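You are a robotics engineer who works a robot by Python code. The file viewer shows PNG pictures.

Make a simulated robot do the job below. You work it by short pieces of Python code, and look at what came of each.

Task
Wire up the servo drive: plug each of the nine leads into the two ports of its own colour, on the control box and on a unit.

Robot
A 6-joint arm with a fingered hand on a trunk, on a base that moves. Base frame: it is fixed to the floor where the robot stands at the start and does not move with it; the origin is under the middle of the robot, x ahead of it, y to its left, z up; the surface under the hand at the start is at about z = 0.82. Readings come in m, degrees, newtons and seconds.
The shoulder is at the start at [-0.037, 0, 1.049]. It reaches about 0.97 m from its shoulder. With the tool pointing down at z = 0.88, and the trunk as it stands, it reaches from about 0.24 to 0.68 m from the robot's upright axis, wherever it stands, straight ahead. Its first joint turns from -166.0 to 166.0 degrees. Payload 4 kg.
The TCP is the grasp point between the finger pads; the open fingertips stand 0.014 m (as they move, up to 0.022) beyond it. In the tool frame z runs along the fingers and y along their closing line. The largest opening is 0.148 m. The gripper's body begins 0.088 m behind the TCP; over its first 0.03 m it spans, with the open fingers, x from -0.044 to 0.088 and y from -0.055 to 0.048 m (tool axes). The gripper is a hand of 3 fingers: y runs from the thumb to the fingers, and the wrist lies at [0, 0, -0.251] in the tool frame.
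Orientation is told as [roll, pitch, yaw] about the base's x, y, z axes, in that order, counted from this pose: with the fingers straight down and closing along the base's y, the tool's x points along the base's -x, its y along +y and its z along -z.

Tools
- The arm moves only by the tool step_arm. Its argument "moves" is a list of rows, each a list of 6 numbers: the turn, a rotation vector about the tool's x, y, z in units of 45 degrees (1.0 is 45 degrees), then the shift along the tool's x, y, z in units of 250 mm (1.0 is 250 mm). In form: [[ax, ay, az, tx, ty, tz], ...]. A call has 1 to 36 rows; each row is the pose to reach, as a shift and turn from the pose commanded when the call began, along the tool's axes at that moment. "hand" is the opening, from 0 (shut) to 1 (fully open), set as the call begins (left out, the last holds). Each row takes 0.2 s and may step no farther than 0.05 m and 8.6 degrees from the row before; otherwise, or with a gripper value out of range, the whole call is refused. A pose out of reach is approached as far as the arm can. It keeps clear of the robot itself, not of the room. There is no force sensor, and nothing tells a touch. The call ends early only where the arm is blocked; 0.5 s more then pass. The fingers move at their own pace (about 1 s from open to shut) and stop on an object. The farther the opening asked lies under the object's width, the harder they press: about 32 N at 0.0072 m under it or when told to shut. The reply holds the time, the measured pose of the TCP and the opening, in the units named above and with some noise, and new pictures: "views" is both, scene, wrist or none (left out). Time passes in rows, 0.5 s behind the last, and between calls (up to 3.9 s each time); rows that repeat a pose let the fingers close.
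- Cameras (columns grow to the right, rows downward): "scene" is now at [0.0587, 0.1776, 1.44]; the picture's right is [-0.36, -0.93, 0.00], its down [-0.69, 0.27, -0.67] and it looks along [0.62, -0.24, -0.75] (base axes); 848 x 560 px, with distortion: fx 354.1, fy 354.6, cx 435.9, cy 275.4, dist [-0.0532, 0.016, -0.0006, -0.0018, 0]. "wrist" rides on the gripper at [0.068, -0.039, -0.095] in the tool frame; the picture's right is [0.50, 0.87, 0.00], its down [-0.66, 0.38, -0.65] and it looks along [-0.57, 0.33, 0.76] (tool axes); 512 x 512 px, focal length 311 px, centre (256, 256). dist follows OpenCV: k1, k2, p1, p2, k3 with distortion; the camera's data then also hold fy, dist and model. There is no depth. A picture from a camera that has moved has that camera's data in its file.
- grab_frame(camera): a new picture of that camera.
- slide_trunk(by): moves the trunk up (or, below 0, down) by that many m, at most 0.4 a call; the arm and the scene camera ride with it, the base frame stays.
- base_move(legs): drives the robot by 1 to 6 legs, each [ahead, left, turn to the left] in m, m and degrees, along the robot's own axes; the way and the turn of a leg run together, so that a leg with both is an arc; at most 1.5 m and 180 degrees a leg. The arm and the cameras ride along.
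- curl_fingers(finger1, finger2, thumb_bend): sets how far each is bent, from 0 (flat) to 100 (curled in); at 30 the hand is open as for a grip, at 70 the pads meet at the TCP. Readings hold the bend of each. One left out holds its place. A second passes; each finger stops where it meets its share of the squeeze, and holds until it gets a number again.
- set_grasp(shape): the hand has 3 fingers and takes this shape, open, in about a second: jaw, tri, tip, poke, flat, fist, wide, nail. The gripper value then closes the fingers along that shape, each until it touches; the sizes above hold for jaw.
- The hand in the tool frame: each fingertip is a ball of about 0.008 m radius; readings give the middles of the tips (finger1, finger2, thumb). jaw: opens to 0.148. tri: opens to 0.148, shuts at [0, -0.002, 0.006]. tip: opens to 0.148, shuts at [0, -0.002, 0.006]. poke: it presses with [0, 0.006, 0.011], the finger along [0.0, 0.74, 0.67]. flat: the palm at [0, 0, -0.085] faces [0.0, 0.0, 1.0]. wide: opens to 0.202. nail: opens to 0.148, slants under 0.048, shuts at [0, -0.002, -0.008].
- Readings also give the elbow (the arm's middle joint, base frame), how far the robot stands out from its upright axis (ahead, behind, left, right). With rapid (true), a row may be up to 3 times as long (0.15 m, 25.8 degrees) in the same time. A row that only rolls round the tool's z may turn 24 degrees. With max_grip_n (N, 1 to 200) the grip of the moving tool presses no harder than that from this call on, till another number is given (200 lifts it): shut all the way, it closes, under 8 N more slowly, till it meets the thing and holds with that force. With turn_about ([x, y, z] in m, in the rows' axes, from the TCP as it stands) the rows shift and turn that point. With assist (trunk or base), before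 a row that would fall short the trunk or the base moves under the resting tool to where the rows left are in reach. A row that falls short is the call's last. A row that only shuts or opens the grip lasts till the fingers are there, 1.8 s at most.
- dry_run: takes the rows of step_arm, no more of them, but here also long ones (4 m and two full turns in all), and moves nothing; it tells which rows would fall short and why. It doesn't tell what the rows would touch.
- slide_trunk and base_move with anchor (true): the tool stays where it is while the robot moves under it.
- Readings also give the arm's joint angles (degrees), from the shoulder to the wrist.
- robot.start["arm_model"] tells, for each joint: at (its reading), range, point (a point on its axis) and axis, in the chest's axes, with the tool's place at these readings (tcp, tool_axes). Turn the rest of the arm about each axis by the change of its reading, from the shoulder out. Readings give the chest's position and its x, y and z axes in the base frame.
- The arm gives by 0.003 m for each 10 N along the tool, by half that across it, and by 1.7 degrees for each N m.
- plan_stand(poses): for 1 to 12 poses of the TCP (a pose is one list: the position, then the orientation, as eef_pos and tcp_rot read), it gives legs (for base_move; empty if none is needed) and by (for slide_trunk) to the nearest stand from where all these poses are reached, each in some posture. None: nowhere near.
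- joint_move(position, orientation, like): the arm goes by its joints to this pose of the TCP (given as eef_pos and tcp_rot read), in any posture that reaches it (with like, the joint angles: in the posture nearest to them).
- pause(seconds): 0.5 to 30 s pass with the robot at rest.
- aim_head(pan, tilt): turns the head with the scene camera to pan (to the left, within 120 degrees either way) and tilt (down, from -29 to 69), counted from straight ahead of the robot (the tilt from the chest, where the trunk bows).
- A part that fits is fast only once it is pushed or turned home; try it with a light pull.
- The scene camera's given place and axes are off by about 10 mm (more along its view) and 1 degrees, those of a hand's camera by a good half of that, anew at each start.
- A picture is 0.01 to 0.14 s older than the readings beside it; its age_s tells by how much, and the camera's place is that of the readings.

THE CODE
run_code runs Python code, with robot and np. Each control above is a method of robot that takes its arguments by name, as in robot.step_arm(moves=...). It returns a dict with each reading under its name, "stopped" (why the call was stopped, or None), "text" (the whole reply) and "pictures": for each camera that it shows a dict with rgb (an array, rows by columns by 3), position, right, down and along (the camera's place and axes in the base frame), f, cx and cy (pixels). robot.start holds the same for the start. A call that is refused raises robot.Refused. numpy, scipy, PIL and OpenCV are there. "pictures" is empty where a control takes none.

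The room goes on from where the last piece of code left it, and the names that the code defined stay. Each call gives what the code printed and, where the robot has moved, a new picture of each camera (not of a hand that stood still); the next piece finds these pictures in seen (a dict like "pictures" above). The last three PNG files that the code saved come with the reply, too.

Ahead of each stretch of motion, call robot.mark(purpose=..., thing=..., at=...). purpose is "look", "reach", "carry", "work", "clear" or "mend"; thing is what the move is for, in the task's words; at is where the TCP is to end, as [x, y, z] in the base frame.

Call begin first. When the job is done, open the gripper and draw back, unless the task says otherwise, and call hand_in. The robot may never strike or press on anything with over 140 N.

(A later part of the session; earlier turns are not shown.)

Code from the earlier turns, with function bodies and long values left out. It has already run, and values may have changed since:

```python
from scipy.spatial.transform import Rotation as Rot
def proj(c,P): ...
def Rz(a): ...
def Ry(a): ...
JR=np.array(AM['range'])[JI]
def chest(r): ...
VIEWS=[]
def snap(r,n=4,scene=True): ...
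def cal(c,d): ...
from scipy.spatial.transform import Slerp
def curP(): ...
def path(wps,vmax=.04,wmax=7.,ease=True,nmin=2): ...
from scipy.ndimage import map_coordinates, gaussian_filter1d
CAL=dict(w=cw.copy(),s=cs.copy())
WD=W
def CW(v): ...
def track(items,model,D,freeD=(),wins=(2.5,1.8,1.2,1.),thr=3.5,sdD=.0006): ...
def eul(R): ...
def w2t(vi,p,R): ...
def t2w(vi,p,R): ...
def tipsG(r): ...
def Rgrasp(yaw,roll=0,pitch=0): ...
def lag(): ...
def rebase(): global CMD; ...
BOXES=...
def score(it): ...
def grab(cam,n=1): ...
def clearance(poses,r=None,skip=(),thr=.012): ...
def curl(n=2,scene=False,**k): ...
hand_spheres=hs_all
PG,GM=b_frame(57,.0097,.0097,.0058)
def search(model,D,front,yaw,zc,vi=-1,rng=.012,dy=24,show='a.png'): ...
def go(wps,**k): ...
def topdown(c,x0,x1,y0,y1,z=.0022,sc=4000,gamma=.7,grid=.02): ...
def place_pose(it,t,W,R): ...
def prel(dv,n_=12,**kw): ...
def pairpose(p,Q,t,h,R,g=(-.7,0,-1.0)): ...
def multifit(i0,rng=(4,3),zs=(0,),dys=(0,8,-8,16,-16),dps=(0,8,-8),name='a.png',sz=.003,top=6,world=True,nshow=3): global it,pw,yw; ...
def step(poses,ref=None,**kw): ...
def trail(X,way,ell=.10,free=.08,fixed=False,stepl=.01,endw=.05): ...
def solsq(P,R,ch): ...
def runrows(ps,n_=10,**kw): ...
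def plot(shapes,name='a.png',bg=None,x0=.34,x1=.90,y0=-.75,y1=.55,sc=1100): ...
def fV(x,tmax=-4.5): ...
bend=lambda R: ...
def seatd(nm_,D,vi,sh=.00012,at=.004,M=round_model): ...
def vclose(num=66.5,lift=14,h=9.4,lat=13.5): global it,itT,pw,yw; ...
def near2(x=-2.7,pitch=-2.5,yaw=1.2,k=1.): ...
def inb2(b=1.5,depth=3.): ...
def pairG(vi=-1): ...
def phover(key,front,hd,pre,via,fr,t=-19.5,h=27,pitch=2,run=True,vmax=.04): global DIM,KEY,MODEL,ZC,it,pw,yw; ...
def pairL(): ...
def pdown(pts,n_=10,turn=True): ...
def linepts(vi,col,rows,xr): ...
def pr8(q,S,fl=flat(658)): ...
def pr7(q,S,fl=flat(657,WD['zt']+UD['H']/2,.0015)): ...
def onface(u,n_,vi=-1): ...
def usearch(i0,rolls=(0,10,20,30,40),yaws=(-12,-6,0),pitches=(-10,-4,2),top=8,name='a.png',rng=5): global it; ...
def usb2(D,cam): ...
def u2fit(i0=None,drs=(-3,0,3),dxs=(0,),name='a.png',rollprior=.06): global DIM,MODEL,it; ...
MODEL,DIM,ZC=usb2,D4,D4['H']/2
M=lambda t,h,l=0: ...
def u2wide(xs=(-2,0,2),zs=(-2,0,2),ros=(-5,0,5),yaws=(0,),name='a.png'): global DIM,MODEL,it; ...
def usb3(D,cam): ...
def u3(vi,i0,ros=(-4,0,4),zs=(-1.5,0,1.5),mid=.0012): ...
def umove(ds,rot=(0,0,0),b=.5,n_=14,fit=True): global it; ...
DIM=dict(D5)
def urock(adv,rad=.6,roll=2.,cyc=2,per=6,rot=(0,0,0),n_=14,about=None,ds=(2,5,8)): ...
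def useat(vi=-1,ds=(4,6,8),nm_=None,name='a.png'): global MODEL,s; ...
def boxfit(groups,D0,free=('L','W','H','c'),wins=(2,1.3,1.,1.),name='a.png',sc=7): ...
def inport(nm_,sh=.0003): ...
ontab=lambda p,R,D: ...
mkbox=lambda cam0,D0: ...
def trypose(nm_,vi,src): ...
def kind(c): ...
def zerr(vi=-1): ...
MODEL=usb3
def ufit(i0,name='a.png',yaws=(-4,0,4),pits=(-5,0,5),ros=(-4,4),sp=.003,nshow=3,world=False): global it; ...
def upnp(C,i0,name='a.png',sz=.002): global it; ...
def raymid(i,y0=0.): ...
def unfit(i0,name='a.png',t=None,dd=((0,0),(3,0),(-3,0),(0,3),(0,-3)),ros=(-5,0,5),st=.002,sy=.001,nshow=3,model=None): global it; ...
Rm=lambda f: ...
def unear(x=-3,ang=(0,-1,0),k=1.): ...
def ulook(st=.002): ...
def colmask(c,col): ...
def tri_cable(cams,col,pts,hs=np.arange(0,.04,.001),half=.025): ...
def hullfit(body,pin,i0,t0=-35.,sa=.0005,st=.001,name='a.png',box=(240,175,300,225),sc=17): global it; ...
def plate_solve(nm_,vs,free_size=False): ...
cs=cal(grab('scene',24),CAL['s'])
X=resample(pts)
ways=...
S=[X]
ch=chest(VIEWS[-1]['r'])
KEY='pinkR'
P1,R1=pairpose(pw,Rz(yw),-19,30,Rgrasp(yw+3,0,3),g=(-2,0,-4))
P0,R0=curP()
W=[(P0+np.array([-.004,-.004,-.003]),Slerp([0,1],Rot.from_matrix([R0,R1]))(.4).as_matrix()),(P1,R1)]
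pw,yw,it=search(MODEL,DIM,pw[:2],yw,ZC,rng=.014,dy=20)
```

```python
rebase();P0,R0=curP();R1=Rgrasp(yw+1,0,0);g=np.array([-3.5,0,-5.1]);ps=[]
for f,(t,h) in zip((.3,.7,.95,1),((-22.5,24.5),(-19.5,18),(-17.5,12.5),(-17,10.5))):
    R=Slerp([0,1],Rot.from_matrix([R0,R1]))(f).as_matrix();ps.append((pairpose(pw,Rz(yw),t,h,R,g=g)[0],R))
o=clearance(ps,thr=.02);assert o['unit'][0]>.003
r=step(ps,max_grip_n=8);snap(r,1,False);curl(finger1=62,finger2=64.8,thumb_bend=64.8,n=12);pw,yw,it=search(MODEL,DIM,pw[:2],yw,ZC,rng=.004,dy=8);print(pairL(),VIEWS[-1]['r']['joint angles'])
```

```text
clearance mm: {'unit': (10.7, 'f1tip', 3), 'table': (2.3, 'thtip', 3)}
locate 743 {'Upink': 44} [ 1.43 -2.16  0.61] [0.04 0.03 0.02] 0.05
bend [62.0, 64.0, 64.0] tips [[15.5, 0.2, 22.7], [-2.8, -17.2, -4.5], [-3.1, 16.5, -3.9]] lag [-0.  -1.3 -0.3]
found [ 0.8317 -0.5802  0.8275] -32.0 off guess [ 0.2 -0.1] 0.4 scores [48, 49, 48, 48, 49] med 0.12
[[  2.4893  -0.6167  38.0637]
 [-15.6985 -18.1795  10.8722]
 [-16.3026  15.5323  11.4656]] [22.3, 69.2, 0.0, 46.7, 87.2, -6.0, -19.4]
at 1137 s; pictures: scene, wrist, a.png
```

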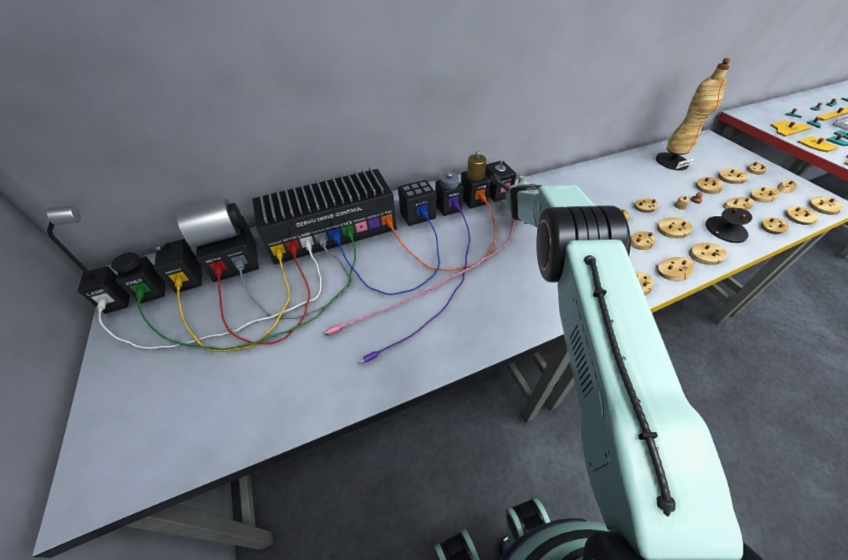

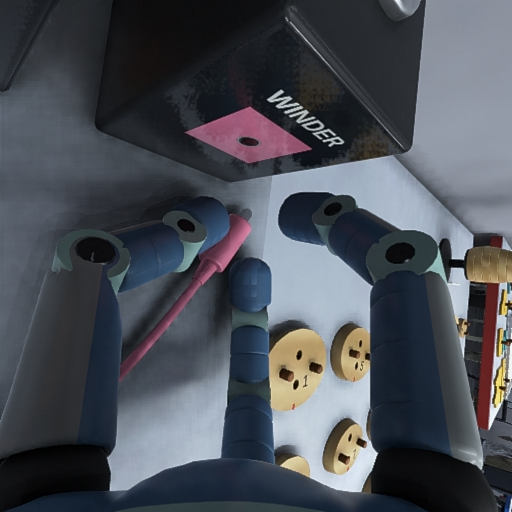

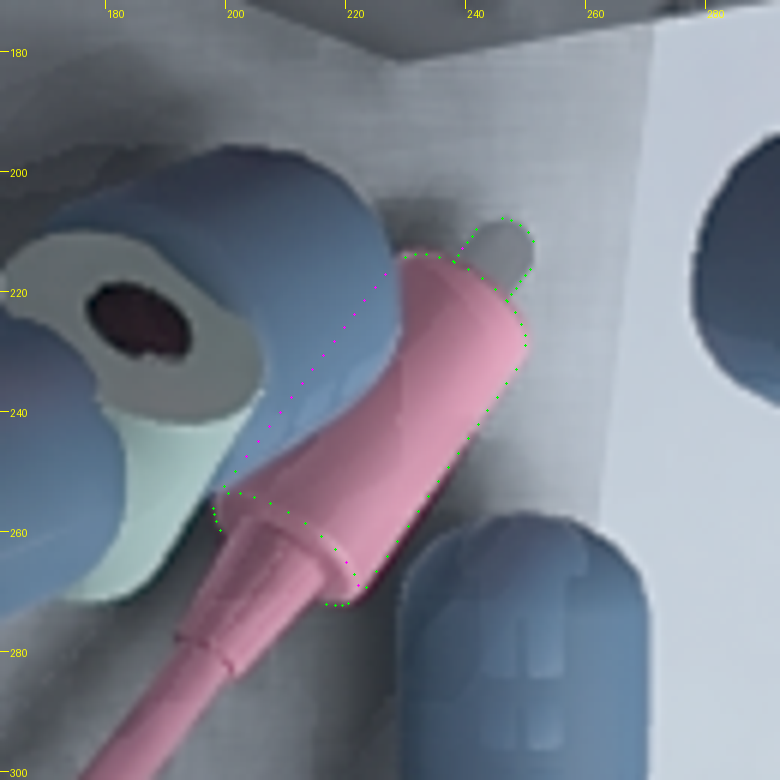

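```python
prel([(0,.8,-1.9),(0,1.1,-3.0)],n_=4);print(pairL().round(1).tolist())
curl(finger2=67.,thumb_bend=67.,n=8);pw,yw,it=search(MODEL,DIM,pw[:2],yw,ZC,rng=.004,dy=8,show='b.png');print(pairL().round(1).tolist());itT=it
```

```text
moved [-0.3  1.3 -2.8] asked [ 0.   1.1 -3. ] h [35.3  8.1  8.7]
[[2.1, 0.7, 35.3], [-16.0, -16.9, 8.1], [-16.6, 16.8, 8.7]]
locate 745 {'Upink': 44} [ 1.79 -0.21 -0.42] [ 0.05  0.01 -0.01] 0.04
bend [62.0, 67.0, 67.0] tips [[15.5, 0.2, 22.7], [-0.8, -11.8, -2.3], [-1.6, 11.4, -1.9]] lag [-0.2 -0.8 -0. ]
found [ 0.8326 -0.5795  0.8275] -28.6 off guess [0.9 0.7] 3.4 scores [36, 36, 36, 36, 36] med 0.3
[[1.7, -0.4, 35.3], [-15.2, -11.5, 10.3], [-14.8, 11.6, 10.7]]
at 1138 s; pictures: scene, wrist, b.png
```

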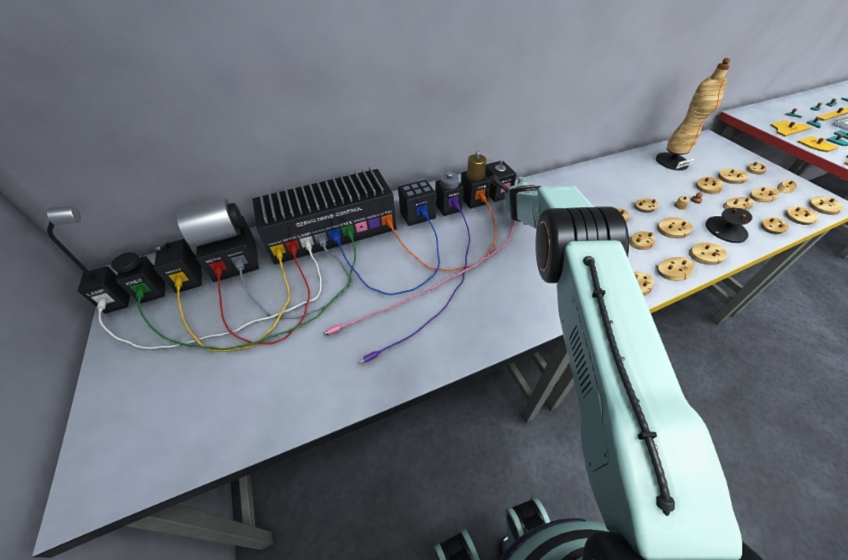

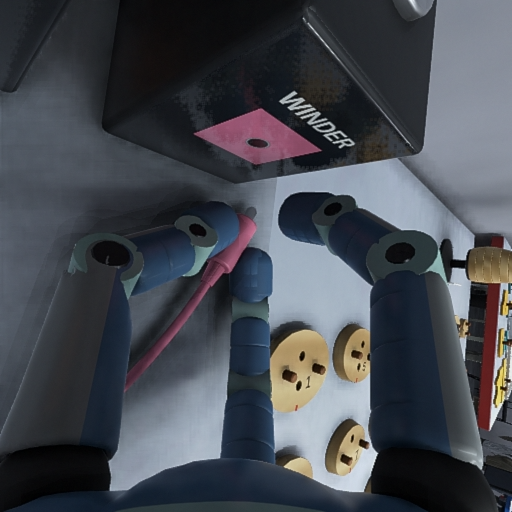

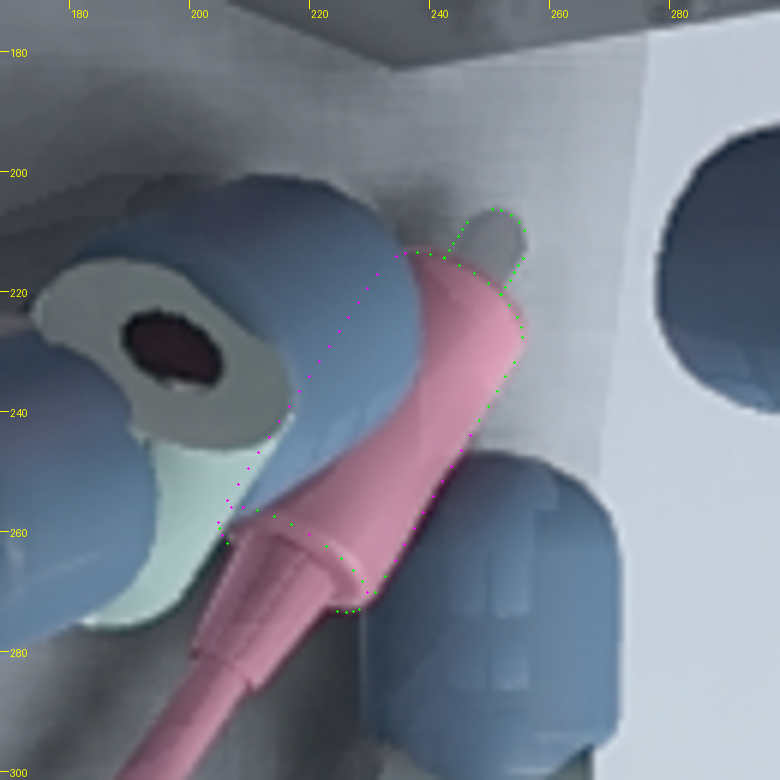

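```python
robot.mark(purpose='carry',thing='pink lead plug',at=[.672,-.406,.838]);rebase()
prel([(-.5,0,2.5),(-4,-1,6.5),(-12,-4,9)],n_=10,max_grip_n=40)
def pfit(i0,name='a.png',dys=(0,6,-6,12,-12),dps=(0,8,-8,16,-16)):
    multifit(dict(i0,vi=len(VIEWS)-1),rng=(2,2),zs=(0,1.5),world=False,dys=dys,dps=dps,sz=.001,nshow=2,name=name);print(VIEWS[-1]['r']['bend'],VIEWS[-1]['r']['joint angles'])
pfit(itT)
```

```text
moved [-12.4  -3.8   9.6] asked [-12  -4   9] h [44.9 19.9 21.4]
41 0.19 axis [[819.1, -577.3, 17.0], [803.9, -567.6, 17.1], [789.6, -558.4, 17.3]] [ -0.    0.5 -32.7] tips h [44.9 19.9 21.4]
32 0.21 axis [[819.8, -577.2, 17.4], [803.8, -569.2, 15.1], [788.7, -561.7, 12.9]] [ -0.3  -7.4 -26.5] tips h [44.9 19.9 21.4]
746 G [13.3 -0.3 -5.2] [ 0.1  0.4 -1.2] n 49 sc 41 med 0.19 f1,f2,th in plug [[2.0, 0.6, 27.9], [-13.9, -11.8, 2.8], [-14.4, 10.7, 4.4]]
[62.0, 67.0, 67.0] [22.4, 65.6, 0.0, 53.4, 60.1, -6.9, 7.9]
at 1139 s; pictures: scene, wrist, a.png
```

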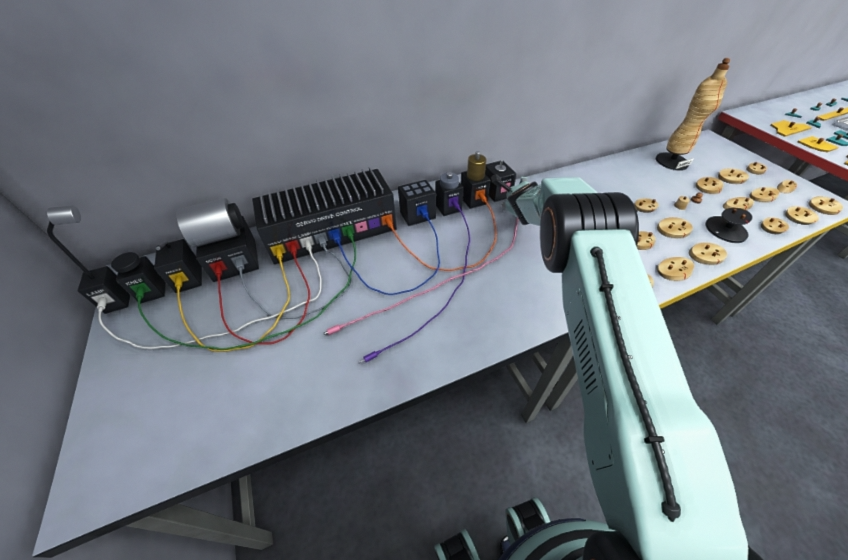

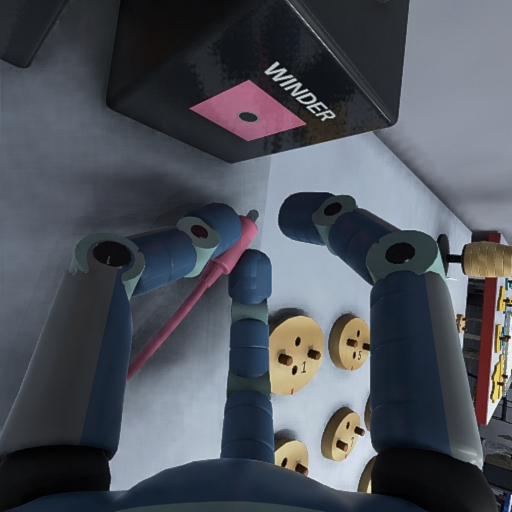

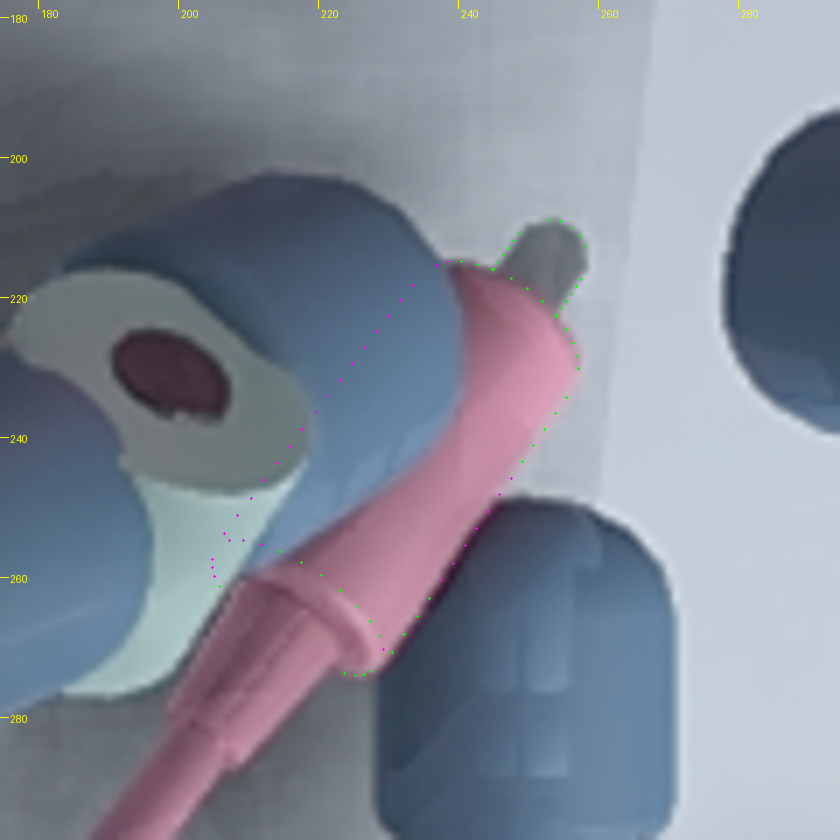

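```python
itT=it
def ppose(X,h,hd,t=-14,pitch=0): return place_pose(itT,t,np.r_[X[:2],WD['zt']+h/1000],Rgrasp(hd,0,pitch))
W=[ppose((x,y),h,a) for x,y,h,a in [(.76,-.549,18,-19),(.70,-.525,18,-3),(.657,-.486,18,16),(.645,-.450,19,30),(.660,-.421,20,35)]]
ps=path(W,vmax=.016,wmax=5);C,rad,nm=hand_spheres(VIEWS[-1]['r']);out=[]
for P,R in ps:
    Wd=P+(C-PG)@R.T;k=(Wd[:,2]-rad<WD['zt']+.04)&(Wd[:,0]<.77);j=np.argmin(np.where(k,Wd[:,1]-rad,9));out.append((nm[j],round(Wd[j,1]-rad[j],3)))
print(out);rebase();go(W,vmax=.016,wmax=5,n=10,scene=False,usecmd=False,run=False)
```

```text
[('f2pip', np.float64(-0.59)), ('f2pip', np.float64(-0.589)), ('f2pip', np.float64(-0.586)), ('f2pip', np.float64(-0.584)), ('f2pip', np.float64(-0.582)), ('f2pip', np.float64(-0.581)), ('f2pip', np.float64(-0.579)), ('f2pip', np.float64(-0.577)), ('f2pip', np.float64(-0.573)), ('f2pip', np.float64(-0.569)), ('f2pip', np.float64(-0.562)), ('f2prox', np.float64(-0.557)), ('f2prox', np.float64(-0.55)), ('f2prox', np.float64(-0.543)), ('f2prox', np.float64(-0.534)), ('f2prox', np.float64(-0.523)), ('f2prox', np.float64(-0.511)), ('f2prox', np.float64(-0.505)), ('f2prox', np.float64(-0.503))]
clearance mm: {}
19 rows; q min [ 23.  52.  54. -94. -57.  16.] max [ 38.  65.  88.  52.  -6. 105.] err 0.0
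at 1139 s; pictures: none, as the robot has not moved
```

```python
go(W,vmax=.016,wmax=5,n=10,scene=False,usecmd=False);pfit(itT);topdown(CW(VIEWS[-1]),.56,.74,-.52,-.34,z=.003,sc=5000,grid=.01).save('b.png')
cs=cal(grab('scene',14),CAL['s']);topdown(cs,.42,.90,-.66,.14,z=.003,sc=1400,grid=.04).save('c.png')
```

```text
clearance mm: {}
19 rows; q min [ 23.  52.  54. -94. -57.  16.] max [ 38.  65.  88.  52.  -6. 105.] err 0.0
locate 747 {} [0. 0. 0.] [0. 0. 0.] None
miss mm [-2.1  3.6  0. ] deg [ 0.1 -0.  -0.3] lag [-2.1  3.6  0. ] bend [62.0, 67.0, 67.0] tips [[15.5, 0.2, 22.7], [-0.9, -11.1, -2.3], [-0.8, 10.7, -0.7]]
38 0.21 axis [[669.8, -410.0, 19.7], [654.6, -419.6, 19.5], [640.2, -428.6, 19.3]] [ 0.2 -0.6 32.2] tips h [47.9 22.7 24.4]
38 0.22 axis [[668.9, -409.8, 20.6], [653.6, -419.2, 20.6], [639.1, -428.2, 20.5]] [ 0.2 -0.  31.7] tips h [47.9 22.7 24.4]
747 G [13.5 -0.7 -5.4] [ 0.1 -0.5 -2.5] n 47 sc 38 med 0.21 f1,f2,th in plug [[2.2, 1.0, 28.1], [-13.9, -11.0, 3.3], [-14.7, 10.7, 4.8]]
[62.0, 67.0, 67.0] [35.0, 54.3, 0.0, 81.7, -93.2, -56.4, 104.6]
at 1143 s; pictures: scene, wrist, a.png, b.png, c.png
```

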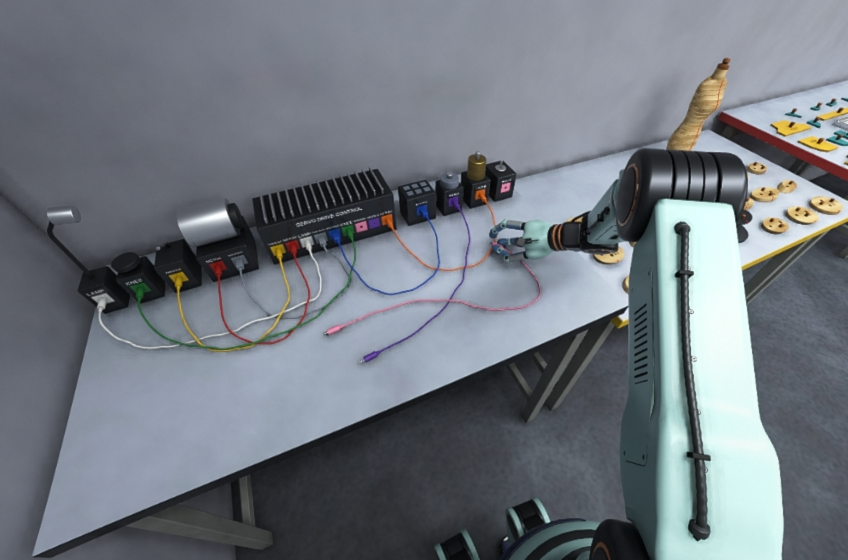

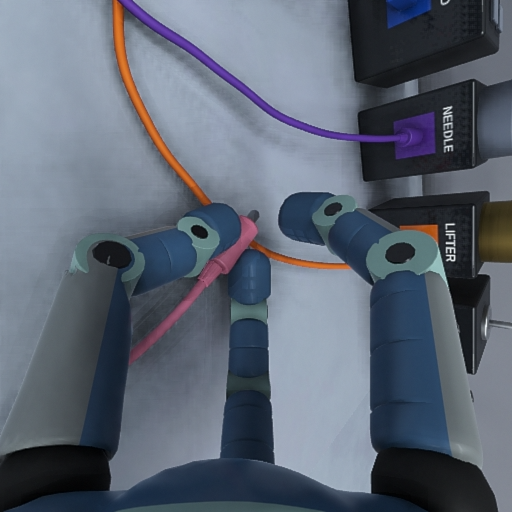

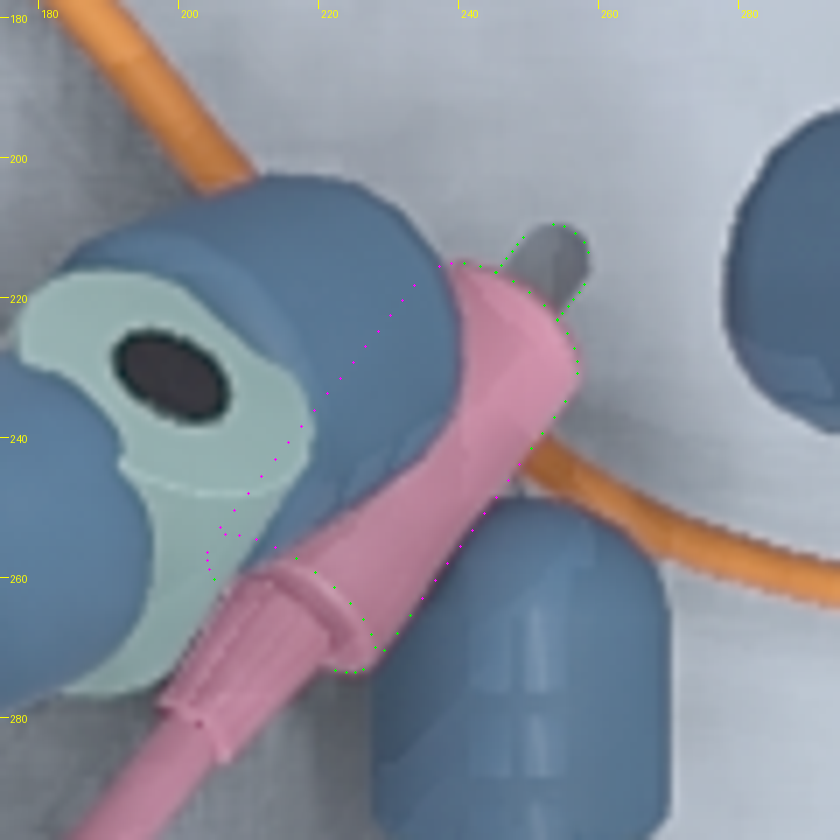

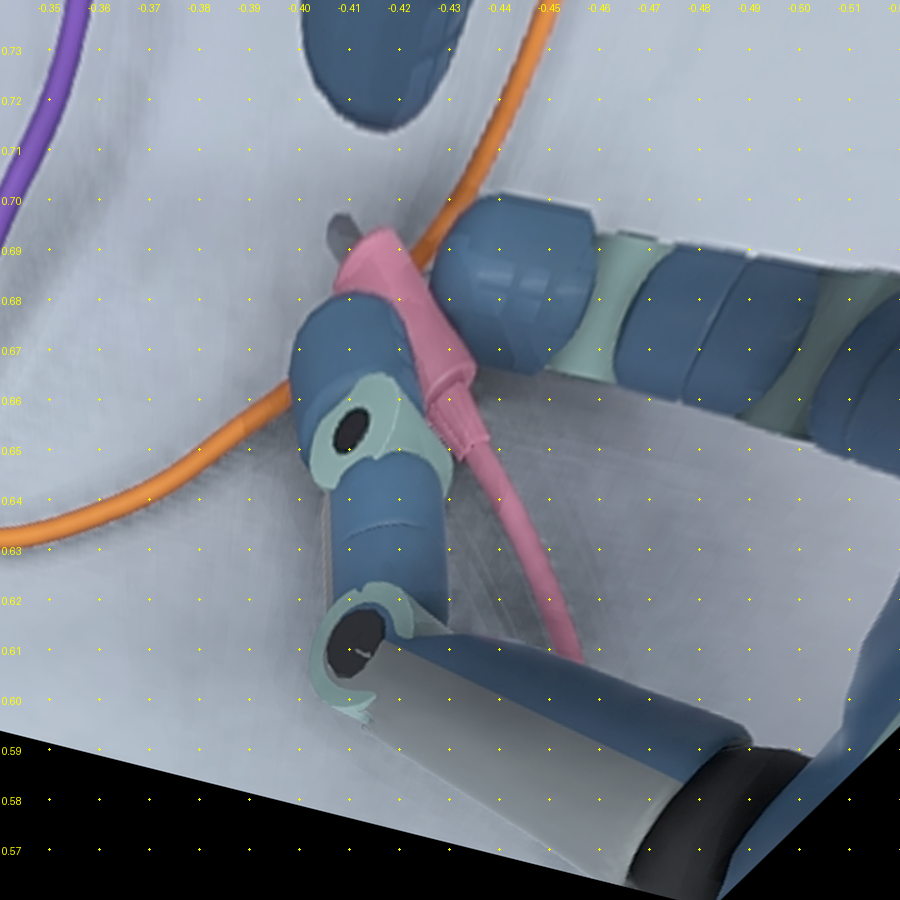

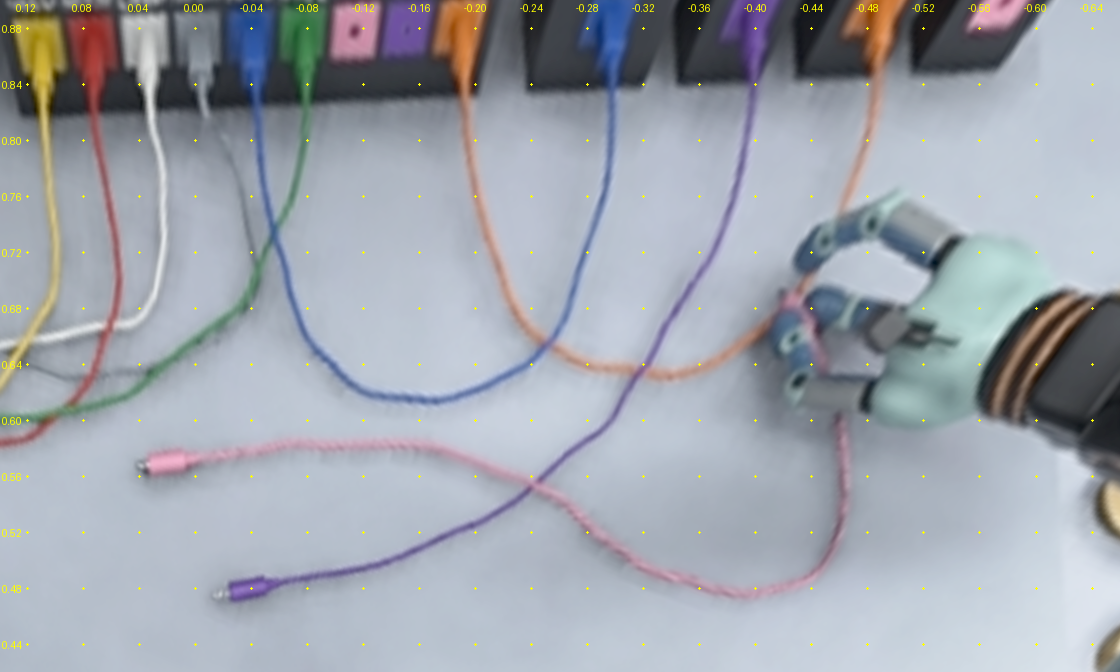

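```python
itT=it;W=[ppose((.655,-.402),19.5,30,t=-20),ppose((.6535,-.389),17.5,27,t=-20),ppose((.653,-.387),13,27,t=-20)]
rebase();go(W,vmax=.01,wmax=4,n=10,scene=False,usecmd=False);pfit(itT,dys=(0,5,-5),dps=(0,6,-6));topdown(CW(VIEWS[-1]),.58,.72,-.46,-.32,z=.003,sc=6500,grid=.01).save('b.png')
```

```text
clearance mm: {'table': (8.3, 'f2tip', 5)}
6 rows; q min [ 31.  50.  83. -92. -56.  96.] max [ 35.  54.  93. -78. -50. 104.] err 0.0
locate 748 {} [0. 0. 0.] [0. 0. 0.] None
miss mm [ 1.4 -0.9 -1.1] deg [-0.2  0.1  0.4] lag [ 1.4 -0.9 -1.1] bend [62.0, 67.0, 67.0] tips [[15.5, 0.2, 22.7], [-0.9, -11.1, -2.3], [-0.8, 10.7, -0.7]]
38 0.2 axis [[672.1, -379.2, 12.3], [655.8, -386.9, 12.4], [640.5, -394.2, 12.4]] [-0.1  0.1 25.4] tips h [40.2 15.2 16.8]
38 0.2 axis [[672.0, -379.1, 12.5], [655.7, -386.8, 12.5], [640.3, -394.1, 12.6]] [-0.1  0.2 25.4] tips h [40.2 15.2 16.8]
748 G [13.2 -0.1 -5.2] [ 0.1 -0.  -1.9] n 47 sc 38 med 0.2 f1,f2,th in plug [[2.3, 0.5, 27.9], [-13.7, -11.4, 2.9], [-14.4, 10.4, 4.5]]
[62.0, 67.0, 67.0] [30.8, 50.4, 0.0, 92.3, -78.9, -49.8, 96.3]
at 1145 s; pictures: scene, wrist, a.png, b.png
```

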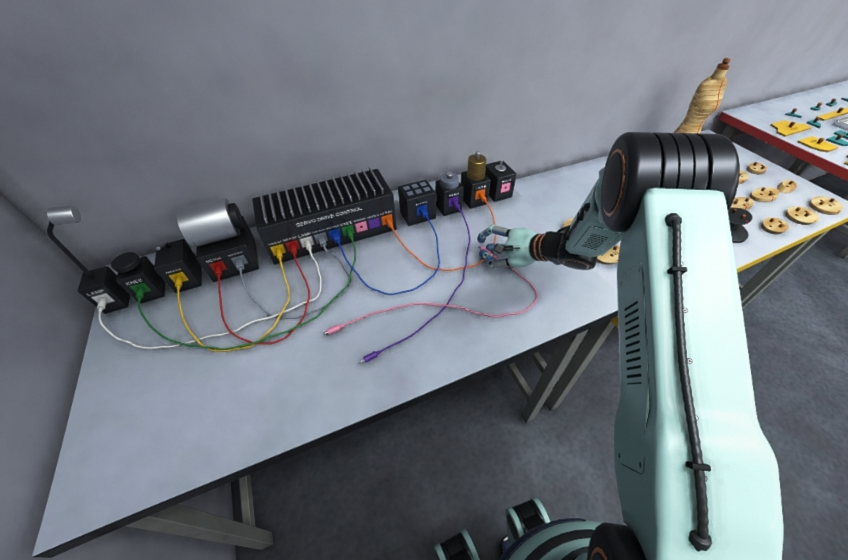

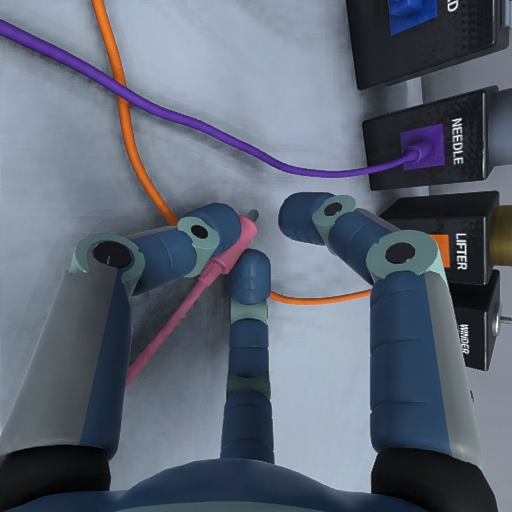

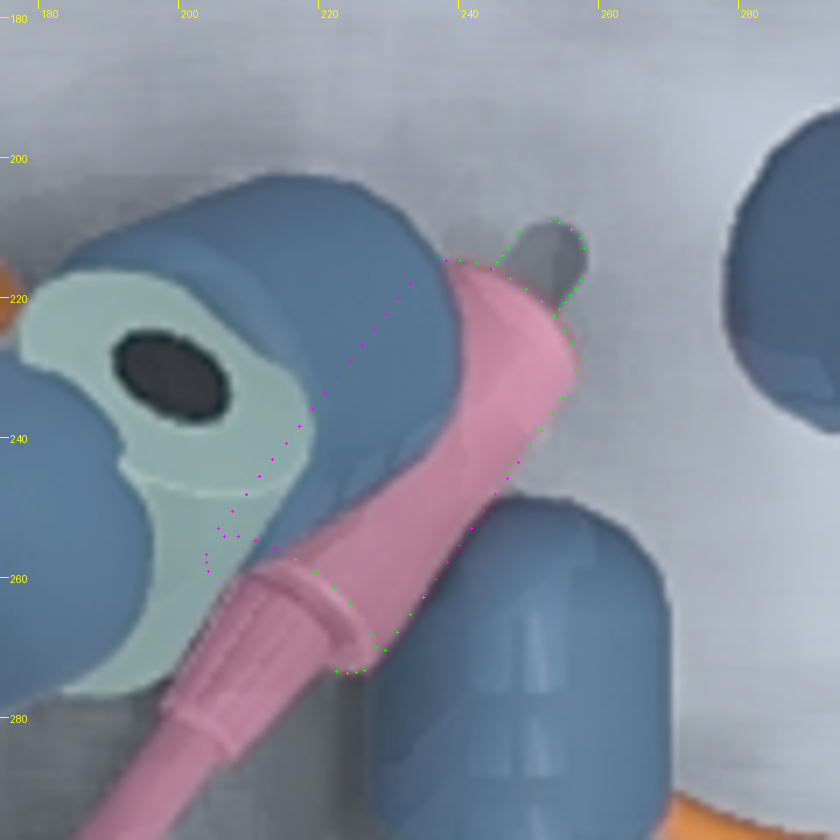

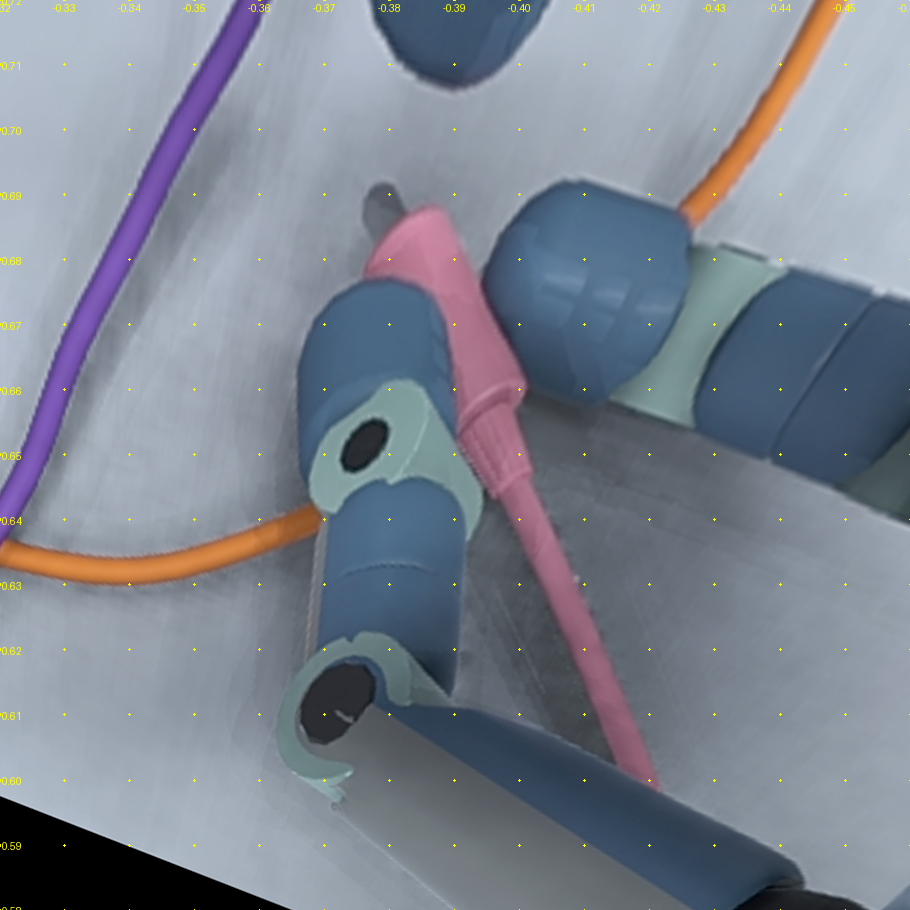

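```python
robot.mark(purpose='clear',thing='pink lead plug',at=[float(x) for x in curP()[0]])
curl(finger2=63.5,thumb_bend=63.5,n=12);multifit(dict(it,vi=len(VIEWS)-1),rng=(3,3),zs=(0,-2),world=False,dys=(0,6,-6),dps=(0,7,14,-7))
```

```text
locate 749 {} [0. 0. 0.] [0. 0. 0.] None
bend [62.0, 63.0, 63.0] tips [[15.5, 0.2, 22.7], [-3.0, -17.9, -5.2], [-3.0, 18.2, -4.3]] lag [ 1.3 -1.  -0.8]
58 0.12 axis [[670.1, -375.4, 9.0], [655.5, -385.9, 9.9], [641.7, -395.9, 10.7]] [ 0.3  2.8 35.8] tips h [40.5 12.6 13.4]
41 0.3 axis [[669.2, -375.0, 10.0], [654.4, -385.3, 10.0], [640.5, -395.1, 10.1]] [-0.   0.2 35. ] tips h [40.5 12.6 13.4]
37 0.21 axis [[671.2, -376.9, 6.5], [655.6, -384.7, 11.0], [640.9, -392.1, 15.2]] [ 0.2 14.4 26.6] tips h [40.5 12.6 13.4]
749 G [13.3  4.1 -8.7] [0.4 2.6 8.4] n 69 sc 58 med 0.12 f1,f2,th in plug [[0.2, -4.0, 31.5], [-19.5, -19.4, 2.8], [-14.2, 16.3, 3.6]]
at 1146 s; pictures: scene, wrist, a.png
```

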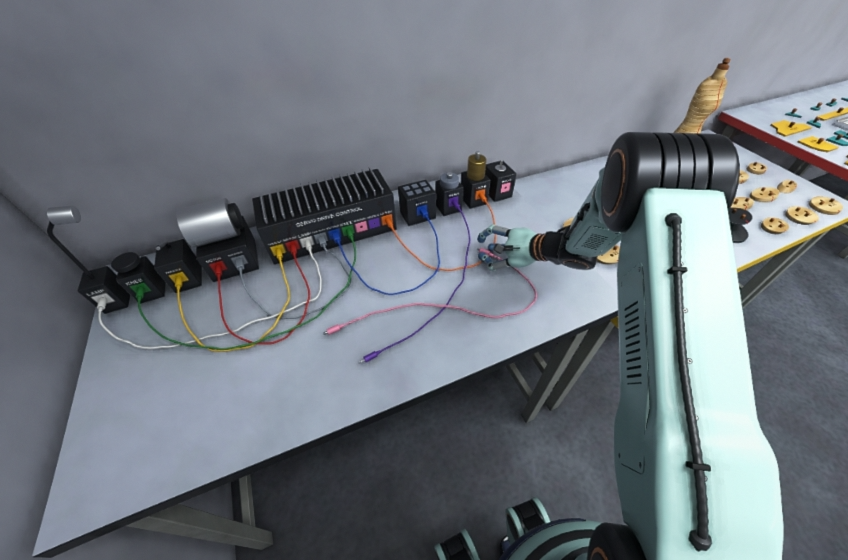

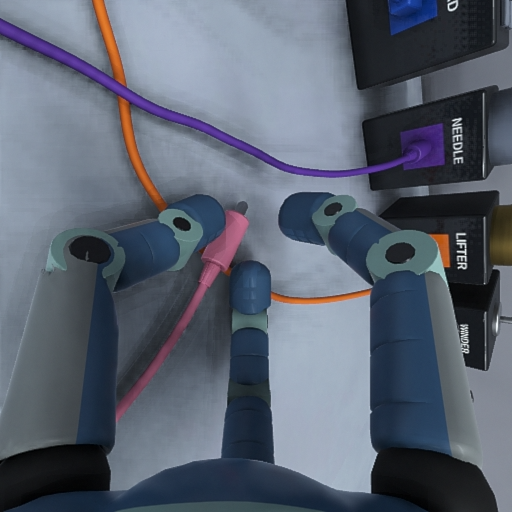

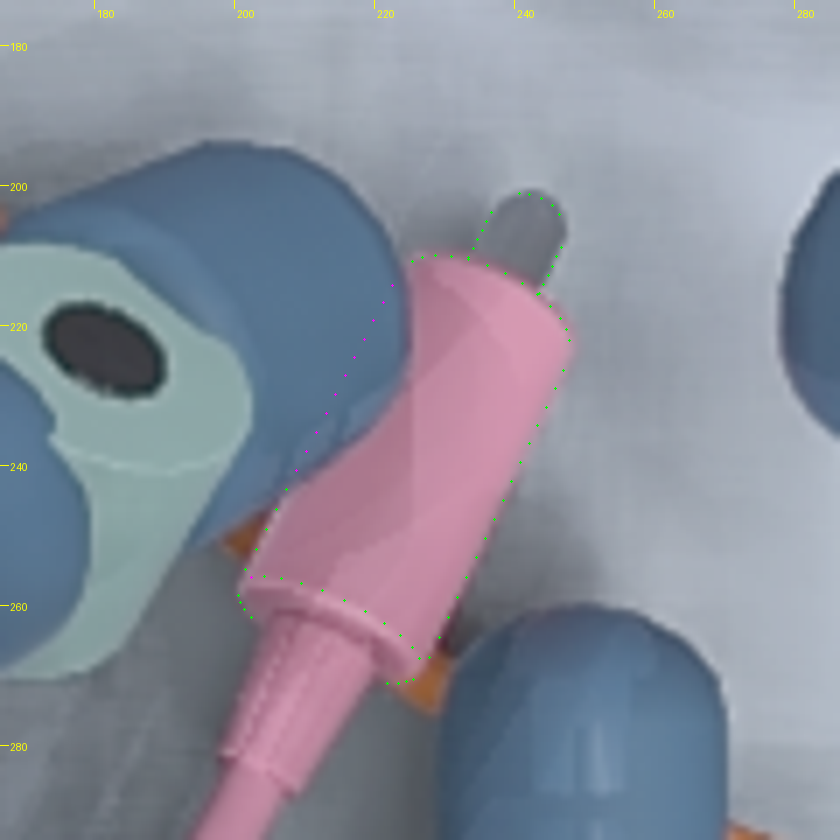

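```python
def toboot(pitch=2,t=-42,dh=6,up=.005):
    p,Q=t2w(it['vi'],it['p'],it['R']);y=eul(Q)[2];hb=((p+Q[:,0]*t/1000)[2]-WD['zt'])*1000;P0,R0=curP();m=pairL()[1:].mean(0)
    R1=Rgrasp(y,0,pitch);P1=pairpose(p,Q,t,hb+dh,R1,g=(-.8,0,-1.5))[0];Rm=lambda f:Slerp([0,1],Rot.from_matrix([R0,R1]))(f).as_matrix()
    W=[(P0+Rz(y)@[-.002,-m[1]/1000*.8,up],Rm(.15)),((P0+P1)/2+Rz(y)@[0,-m[1]/2000,up],Rm(.65)),(P1,R1)]
    robot.mark(purpose='reach',thing=KEY[:-1]+' lead plug',at=[float(x) for x in P1-[0,0,.009]])
    ps=path(W,vmax=.009,wmax=4.5);clearance(ps);runrows(ps,n_=1,max_grip_n=40)
    curl(finger1=64.5,finger2=67,thumb_bend=67,n=12);multifit(it,rng=(4,4),zs=(0,),dys=(0,4,-4),dps=(0,3,-3),sz=.001)
toboot(pitch=1,dh=7)
```

```text
clearance mm: {'table': (6.1, 'f2dist', 5)}
miss [-1.1 -0.1  0.9] [-0.3  0.1 -0.3] [34.9, 52.2, 0.0, 88.6, -89.9, -57.0, 98.3] fingers [62.0, 63.0, 63.0] 0.0226 [[19.7, 11.2, 6.4], [-17.9, 9.700000000000001, 5.5], [0.3, -20.8, 5.6]]
locate 751 {} [0. 0. 0.] [0. 0. 0.] None
bend [64.0, 67.0, 67.0] tips [[13.5, -0.7, 21.2], [-0.8, -12.4, -1.5], [-0.9, 12.3, -1.9]] lag [-1.1  0.   1. ]
58 0.19 axis [[670.0, -375.4, 8.6], [655.6, -386.2, 9.0], [642.0, -396.4, 9.5]] [ 0.4  1.4 36.9] tips h [41.9 19.1 18.5]
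58 0.21 axis [[669.8, -375.4, 8.7], [655.4, -386.2, 9.2], [641.8, -396.4, 9.7]] [ 0.3  1.5 36.9] tips h [41.9 19.1 18.5]
58 0.19 axis [[669.9, -375.4, 8.7], [655.5, -386.2, 9.1], [641.9, -396.4, 9.5]] [ 0.4  1.4 36.9] tips h [41.9 19.1 18.5]
751 G [ 41.8  -0.2 -12.5] [0.6 2.2 1.5] n 68 sc 58 med 0.19 f1,f2,th in plug [[-29.6, 0.6, 32.6], [-43.3, -11.0, 9.5], [-42.7, 13.7, 8.8]]
at 1149 s; pictures: scene, wrist, a.png
```

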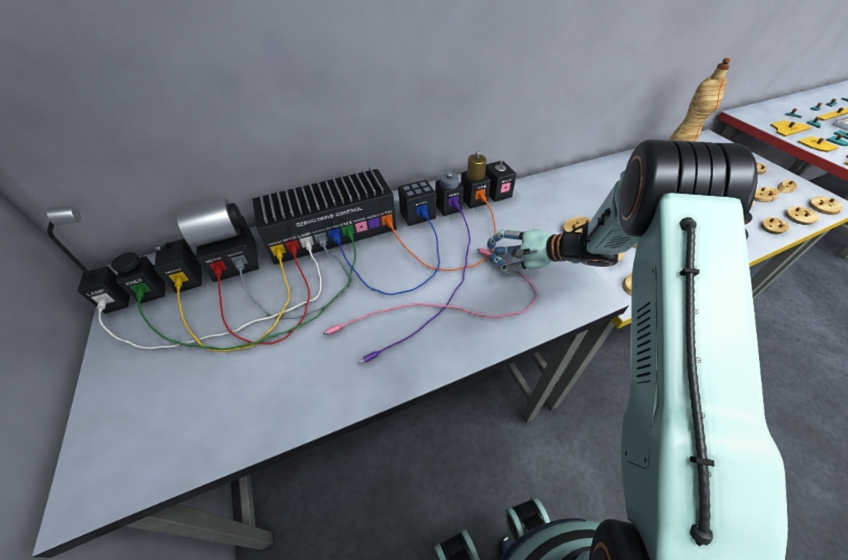

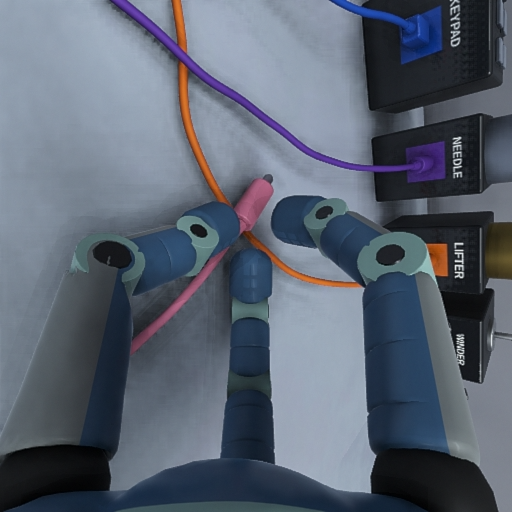

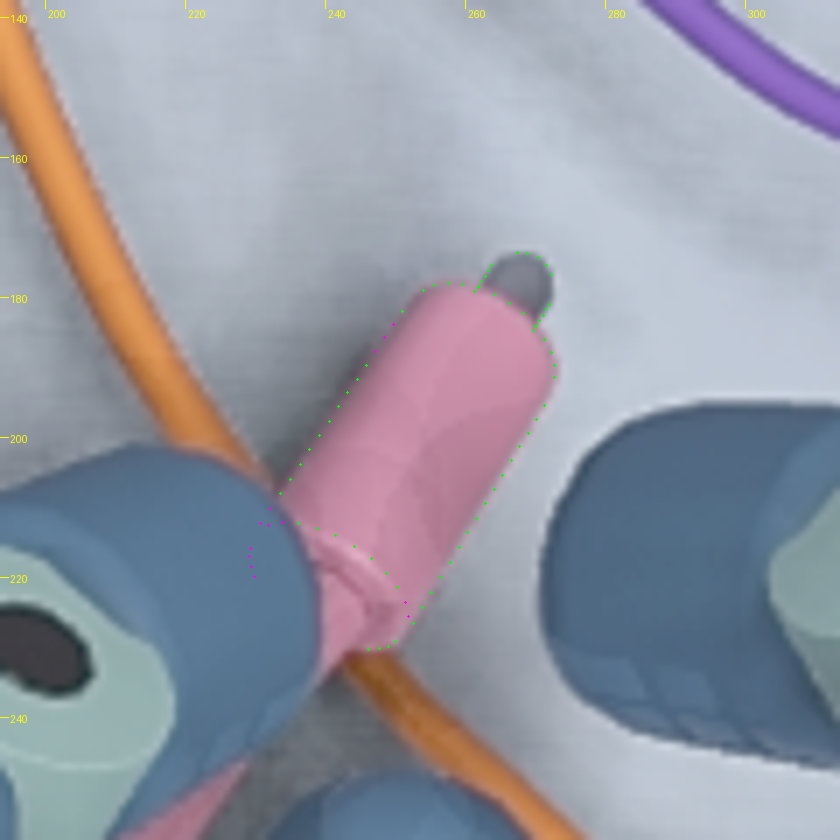

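```python
def centreline(c,col,pts,z,half=.008):
    M=colmask(c,col);out=[]
    for x,y,a in pts:
        s=np.arange(-half,half,.0001);P=np.array([x,y,WD['zt']+z])+s[:,None]*Rz(a)[:,1];U=np.array([proj(c,p) for p in P]);w=map_coordinates(M,[U[:,1],U[:,0]],order=1);k=w>w.max()*.45
        if w.max()>.05: out.append(P[k].mean(0));print(out[-1][:2].round(4),'width px',np.linalg.norm(U[k][0]-U[k][-1]).round(1),'mm',(np.ptp(s[k])*1000).round(1))
    return np.array(out)
c=CW(VIEWS[-1]);O=centreline(c,'orange',[(.634,-.35,-85),(.638,-.362,-70),(.643,-.372,-62),(.657,-.394,-52),(.662,-.40,-50),(.668,-.407,-48)],.0021)
p,Q=t2w(it['vi'],it['p'],it['R']);print(((O-p)@Q*1000).round(1))
topdown(c,.60,.70,-.44,-.34,z=.0021,sc=9000,grid=.01).save('b.png')
# constrained fits: heights fixed
for h0,pt in ((6.5,3),(6.5,7),(6.5,11),(9,4),(10.7,0)):
    B=[]
    for ya in (28,32,36):
        u=p-c['position'];F=p+u*((WD['zt']+h0/1000-p[2])/u[2]);q,R=w2t(it['vi'],F,Rz(ya)@Ry(pt))
        def pr(q_,S):
            a,Bw=t2w(it['vi'],q_,S);return np.array([(a[2]-WD['zt']-h0/1000)/.0002,(Bw[2,0]+np.sin(np.radians(pt)))/.005,Bw[2,1]/.02])
        i=dict(vi=it['vi'],p=q,R=R,prior=pr);track([i],MODEL,DIM,wins=(3,2,1.3,1));B.append((score(i),np.median(abs(i['e'])).round(2),eul(t2w(i['vi'],i['p'],i['R'])[1])[2]))
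    print(h0,pt,np.round(max(B),2))
```

```text
[ 0.6333 -0.3501] width px 7.9 mm 4.5
[ 0.6373 -0.3622] width px 7.3 mm 4.4
[ 0.6419 -0.3726] width px 7.3 mm 4.4
[ 0.6614 -0.4005] width px 6.3 mm 3.9
[ 0.6681 -0.4069] width px 6.1 mm 3.8
[[-14.   42.3  -7.1]
 [-18.   30.1  -7.2]
 [-20.6  19.1  -7.1]
 [-21.7 -15.   -6.9]
 [-20.3 -24.1  -6.8]]
6.5 3 [52.71  0.11 35.8 ]
6.5 7 [49.35  0.21 33.1 ]
6.5 11 [45.48  0.31 30.5 ]
9 4 [47.68  0.28 35.6 ]
10.7 0 [50.99  0.23 37.1 ]
at 1149 s; pictures: b.png
```

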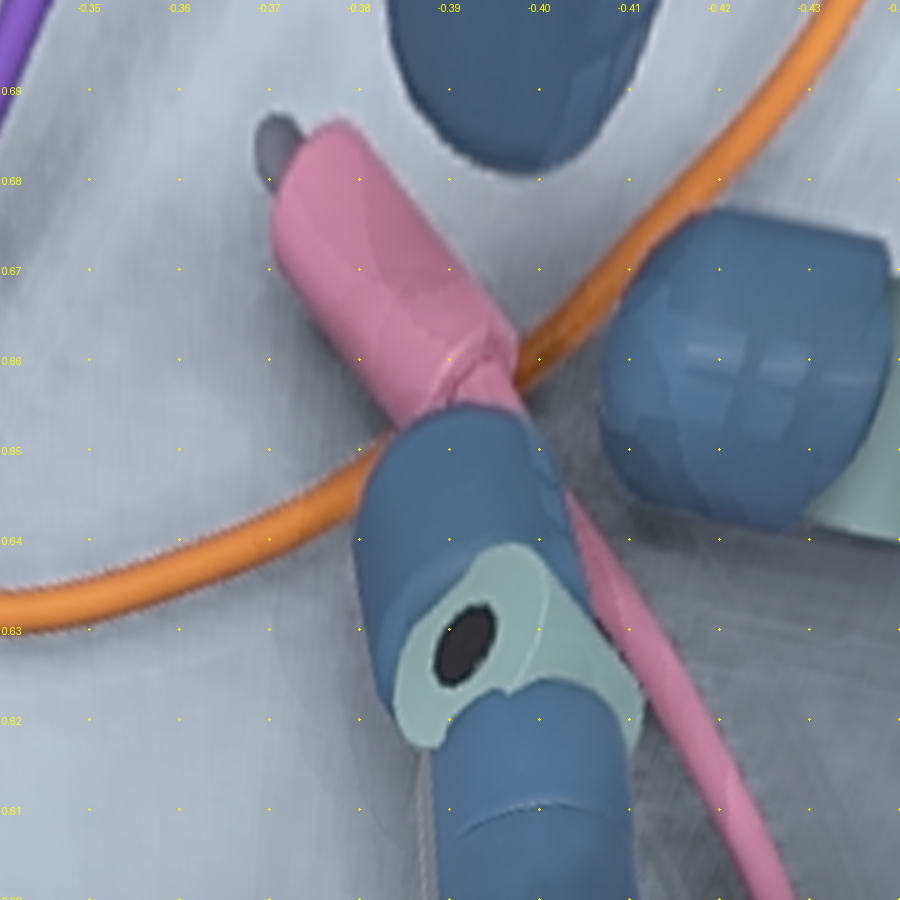

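```python
yw=36.5;rebase();prel([(1.6,-.7,-4.5),(3.2,-1.2,-8.6),(3.4,-1.2,-10.4)],n_=12);multifit(it,rng=(2,2),dys=(0,4,-4),dps=(0,4,-4),nshow=2,sz=.0015);r=VIEWS[-1]['r'];print(r['bend'],tipsG(r).tolist(),lag())
```

```text
moved [  3.7  -3.  -10.6] asked [  3.4  -1.2 -10.4] h [31.3  8.4  8.3]
57 0.15 axis [[670.4, -375.8, 9.7], [656.0, -386.6, 10.2], [642.3, -396.7, 10.7]] [ 0.4  1.7 36.6] tips h [31.3  8.4  8.3]
57 0.16 axis [[670.4, -375.8, 9.7], [656.0, -386.6, 10.2], [642.3, -396.7, 10.7]] [ 0.4  1.7 36.6] tips h [31.3  8.4  8.3]
752 G [38.4  2.  -0.8] [0.5 2.6 1.1] n 66 sc 57 med 0.15 f1,f2,th in plug [[-25.9, -2.0, 20.9], [-39.4, -13.6, -2.4], [-39.3, 10.1, -2.6]]
[64.0, 67.0, 67.0] [[13.5, -0.7, 21.2], [-0.8, -12.4, -1.5], [-1.2, 11.3, -1.5]] [ 1.2 -1.3 -0.2]
at 1149 s; pictures: scene, wrist, a.png
```

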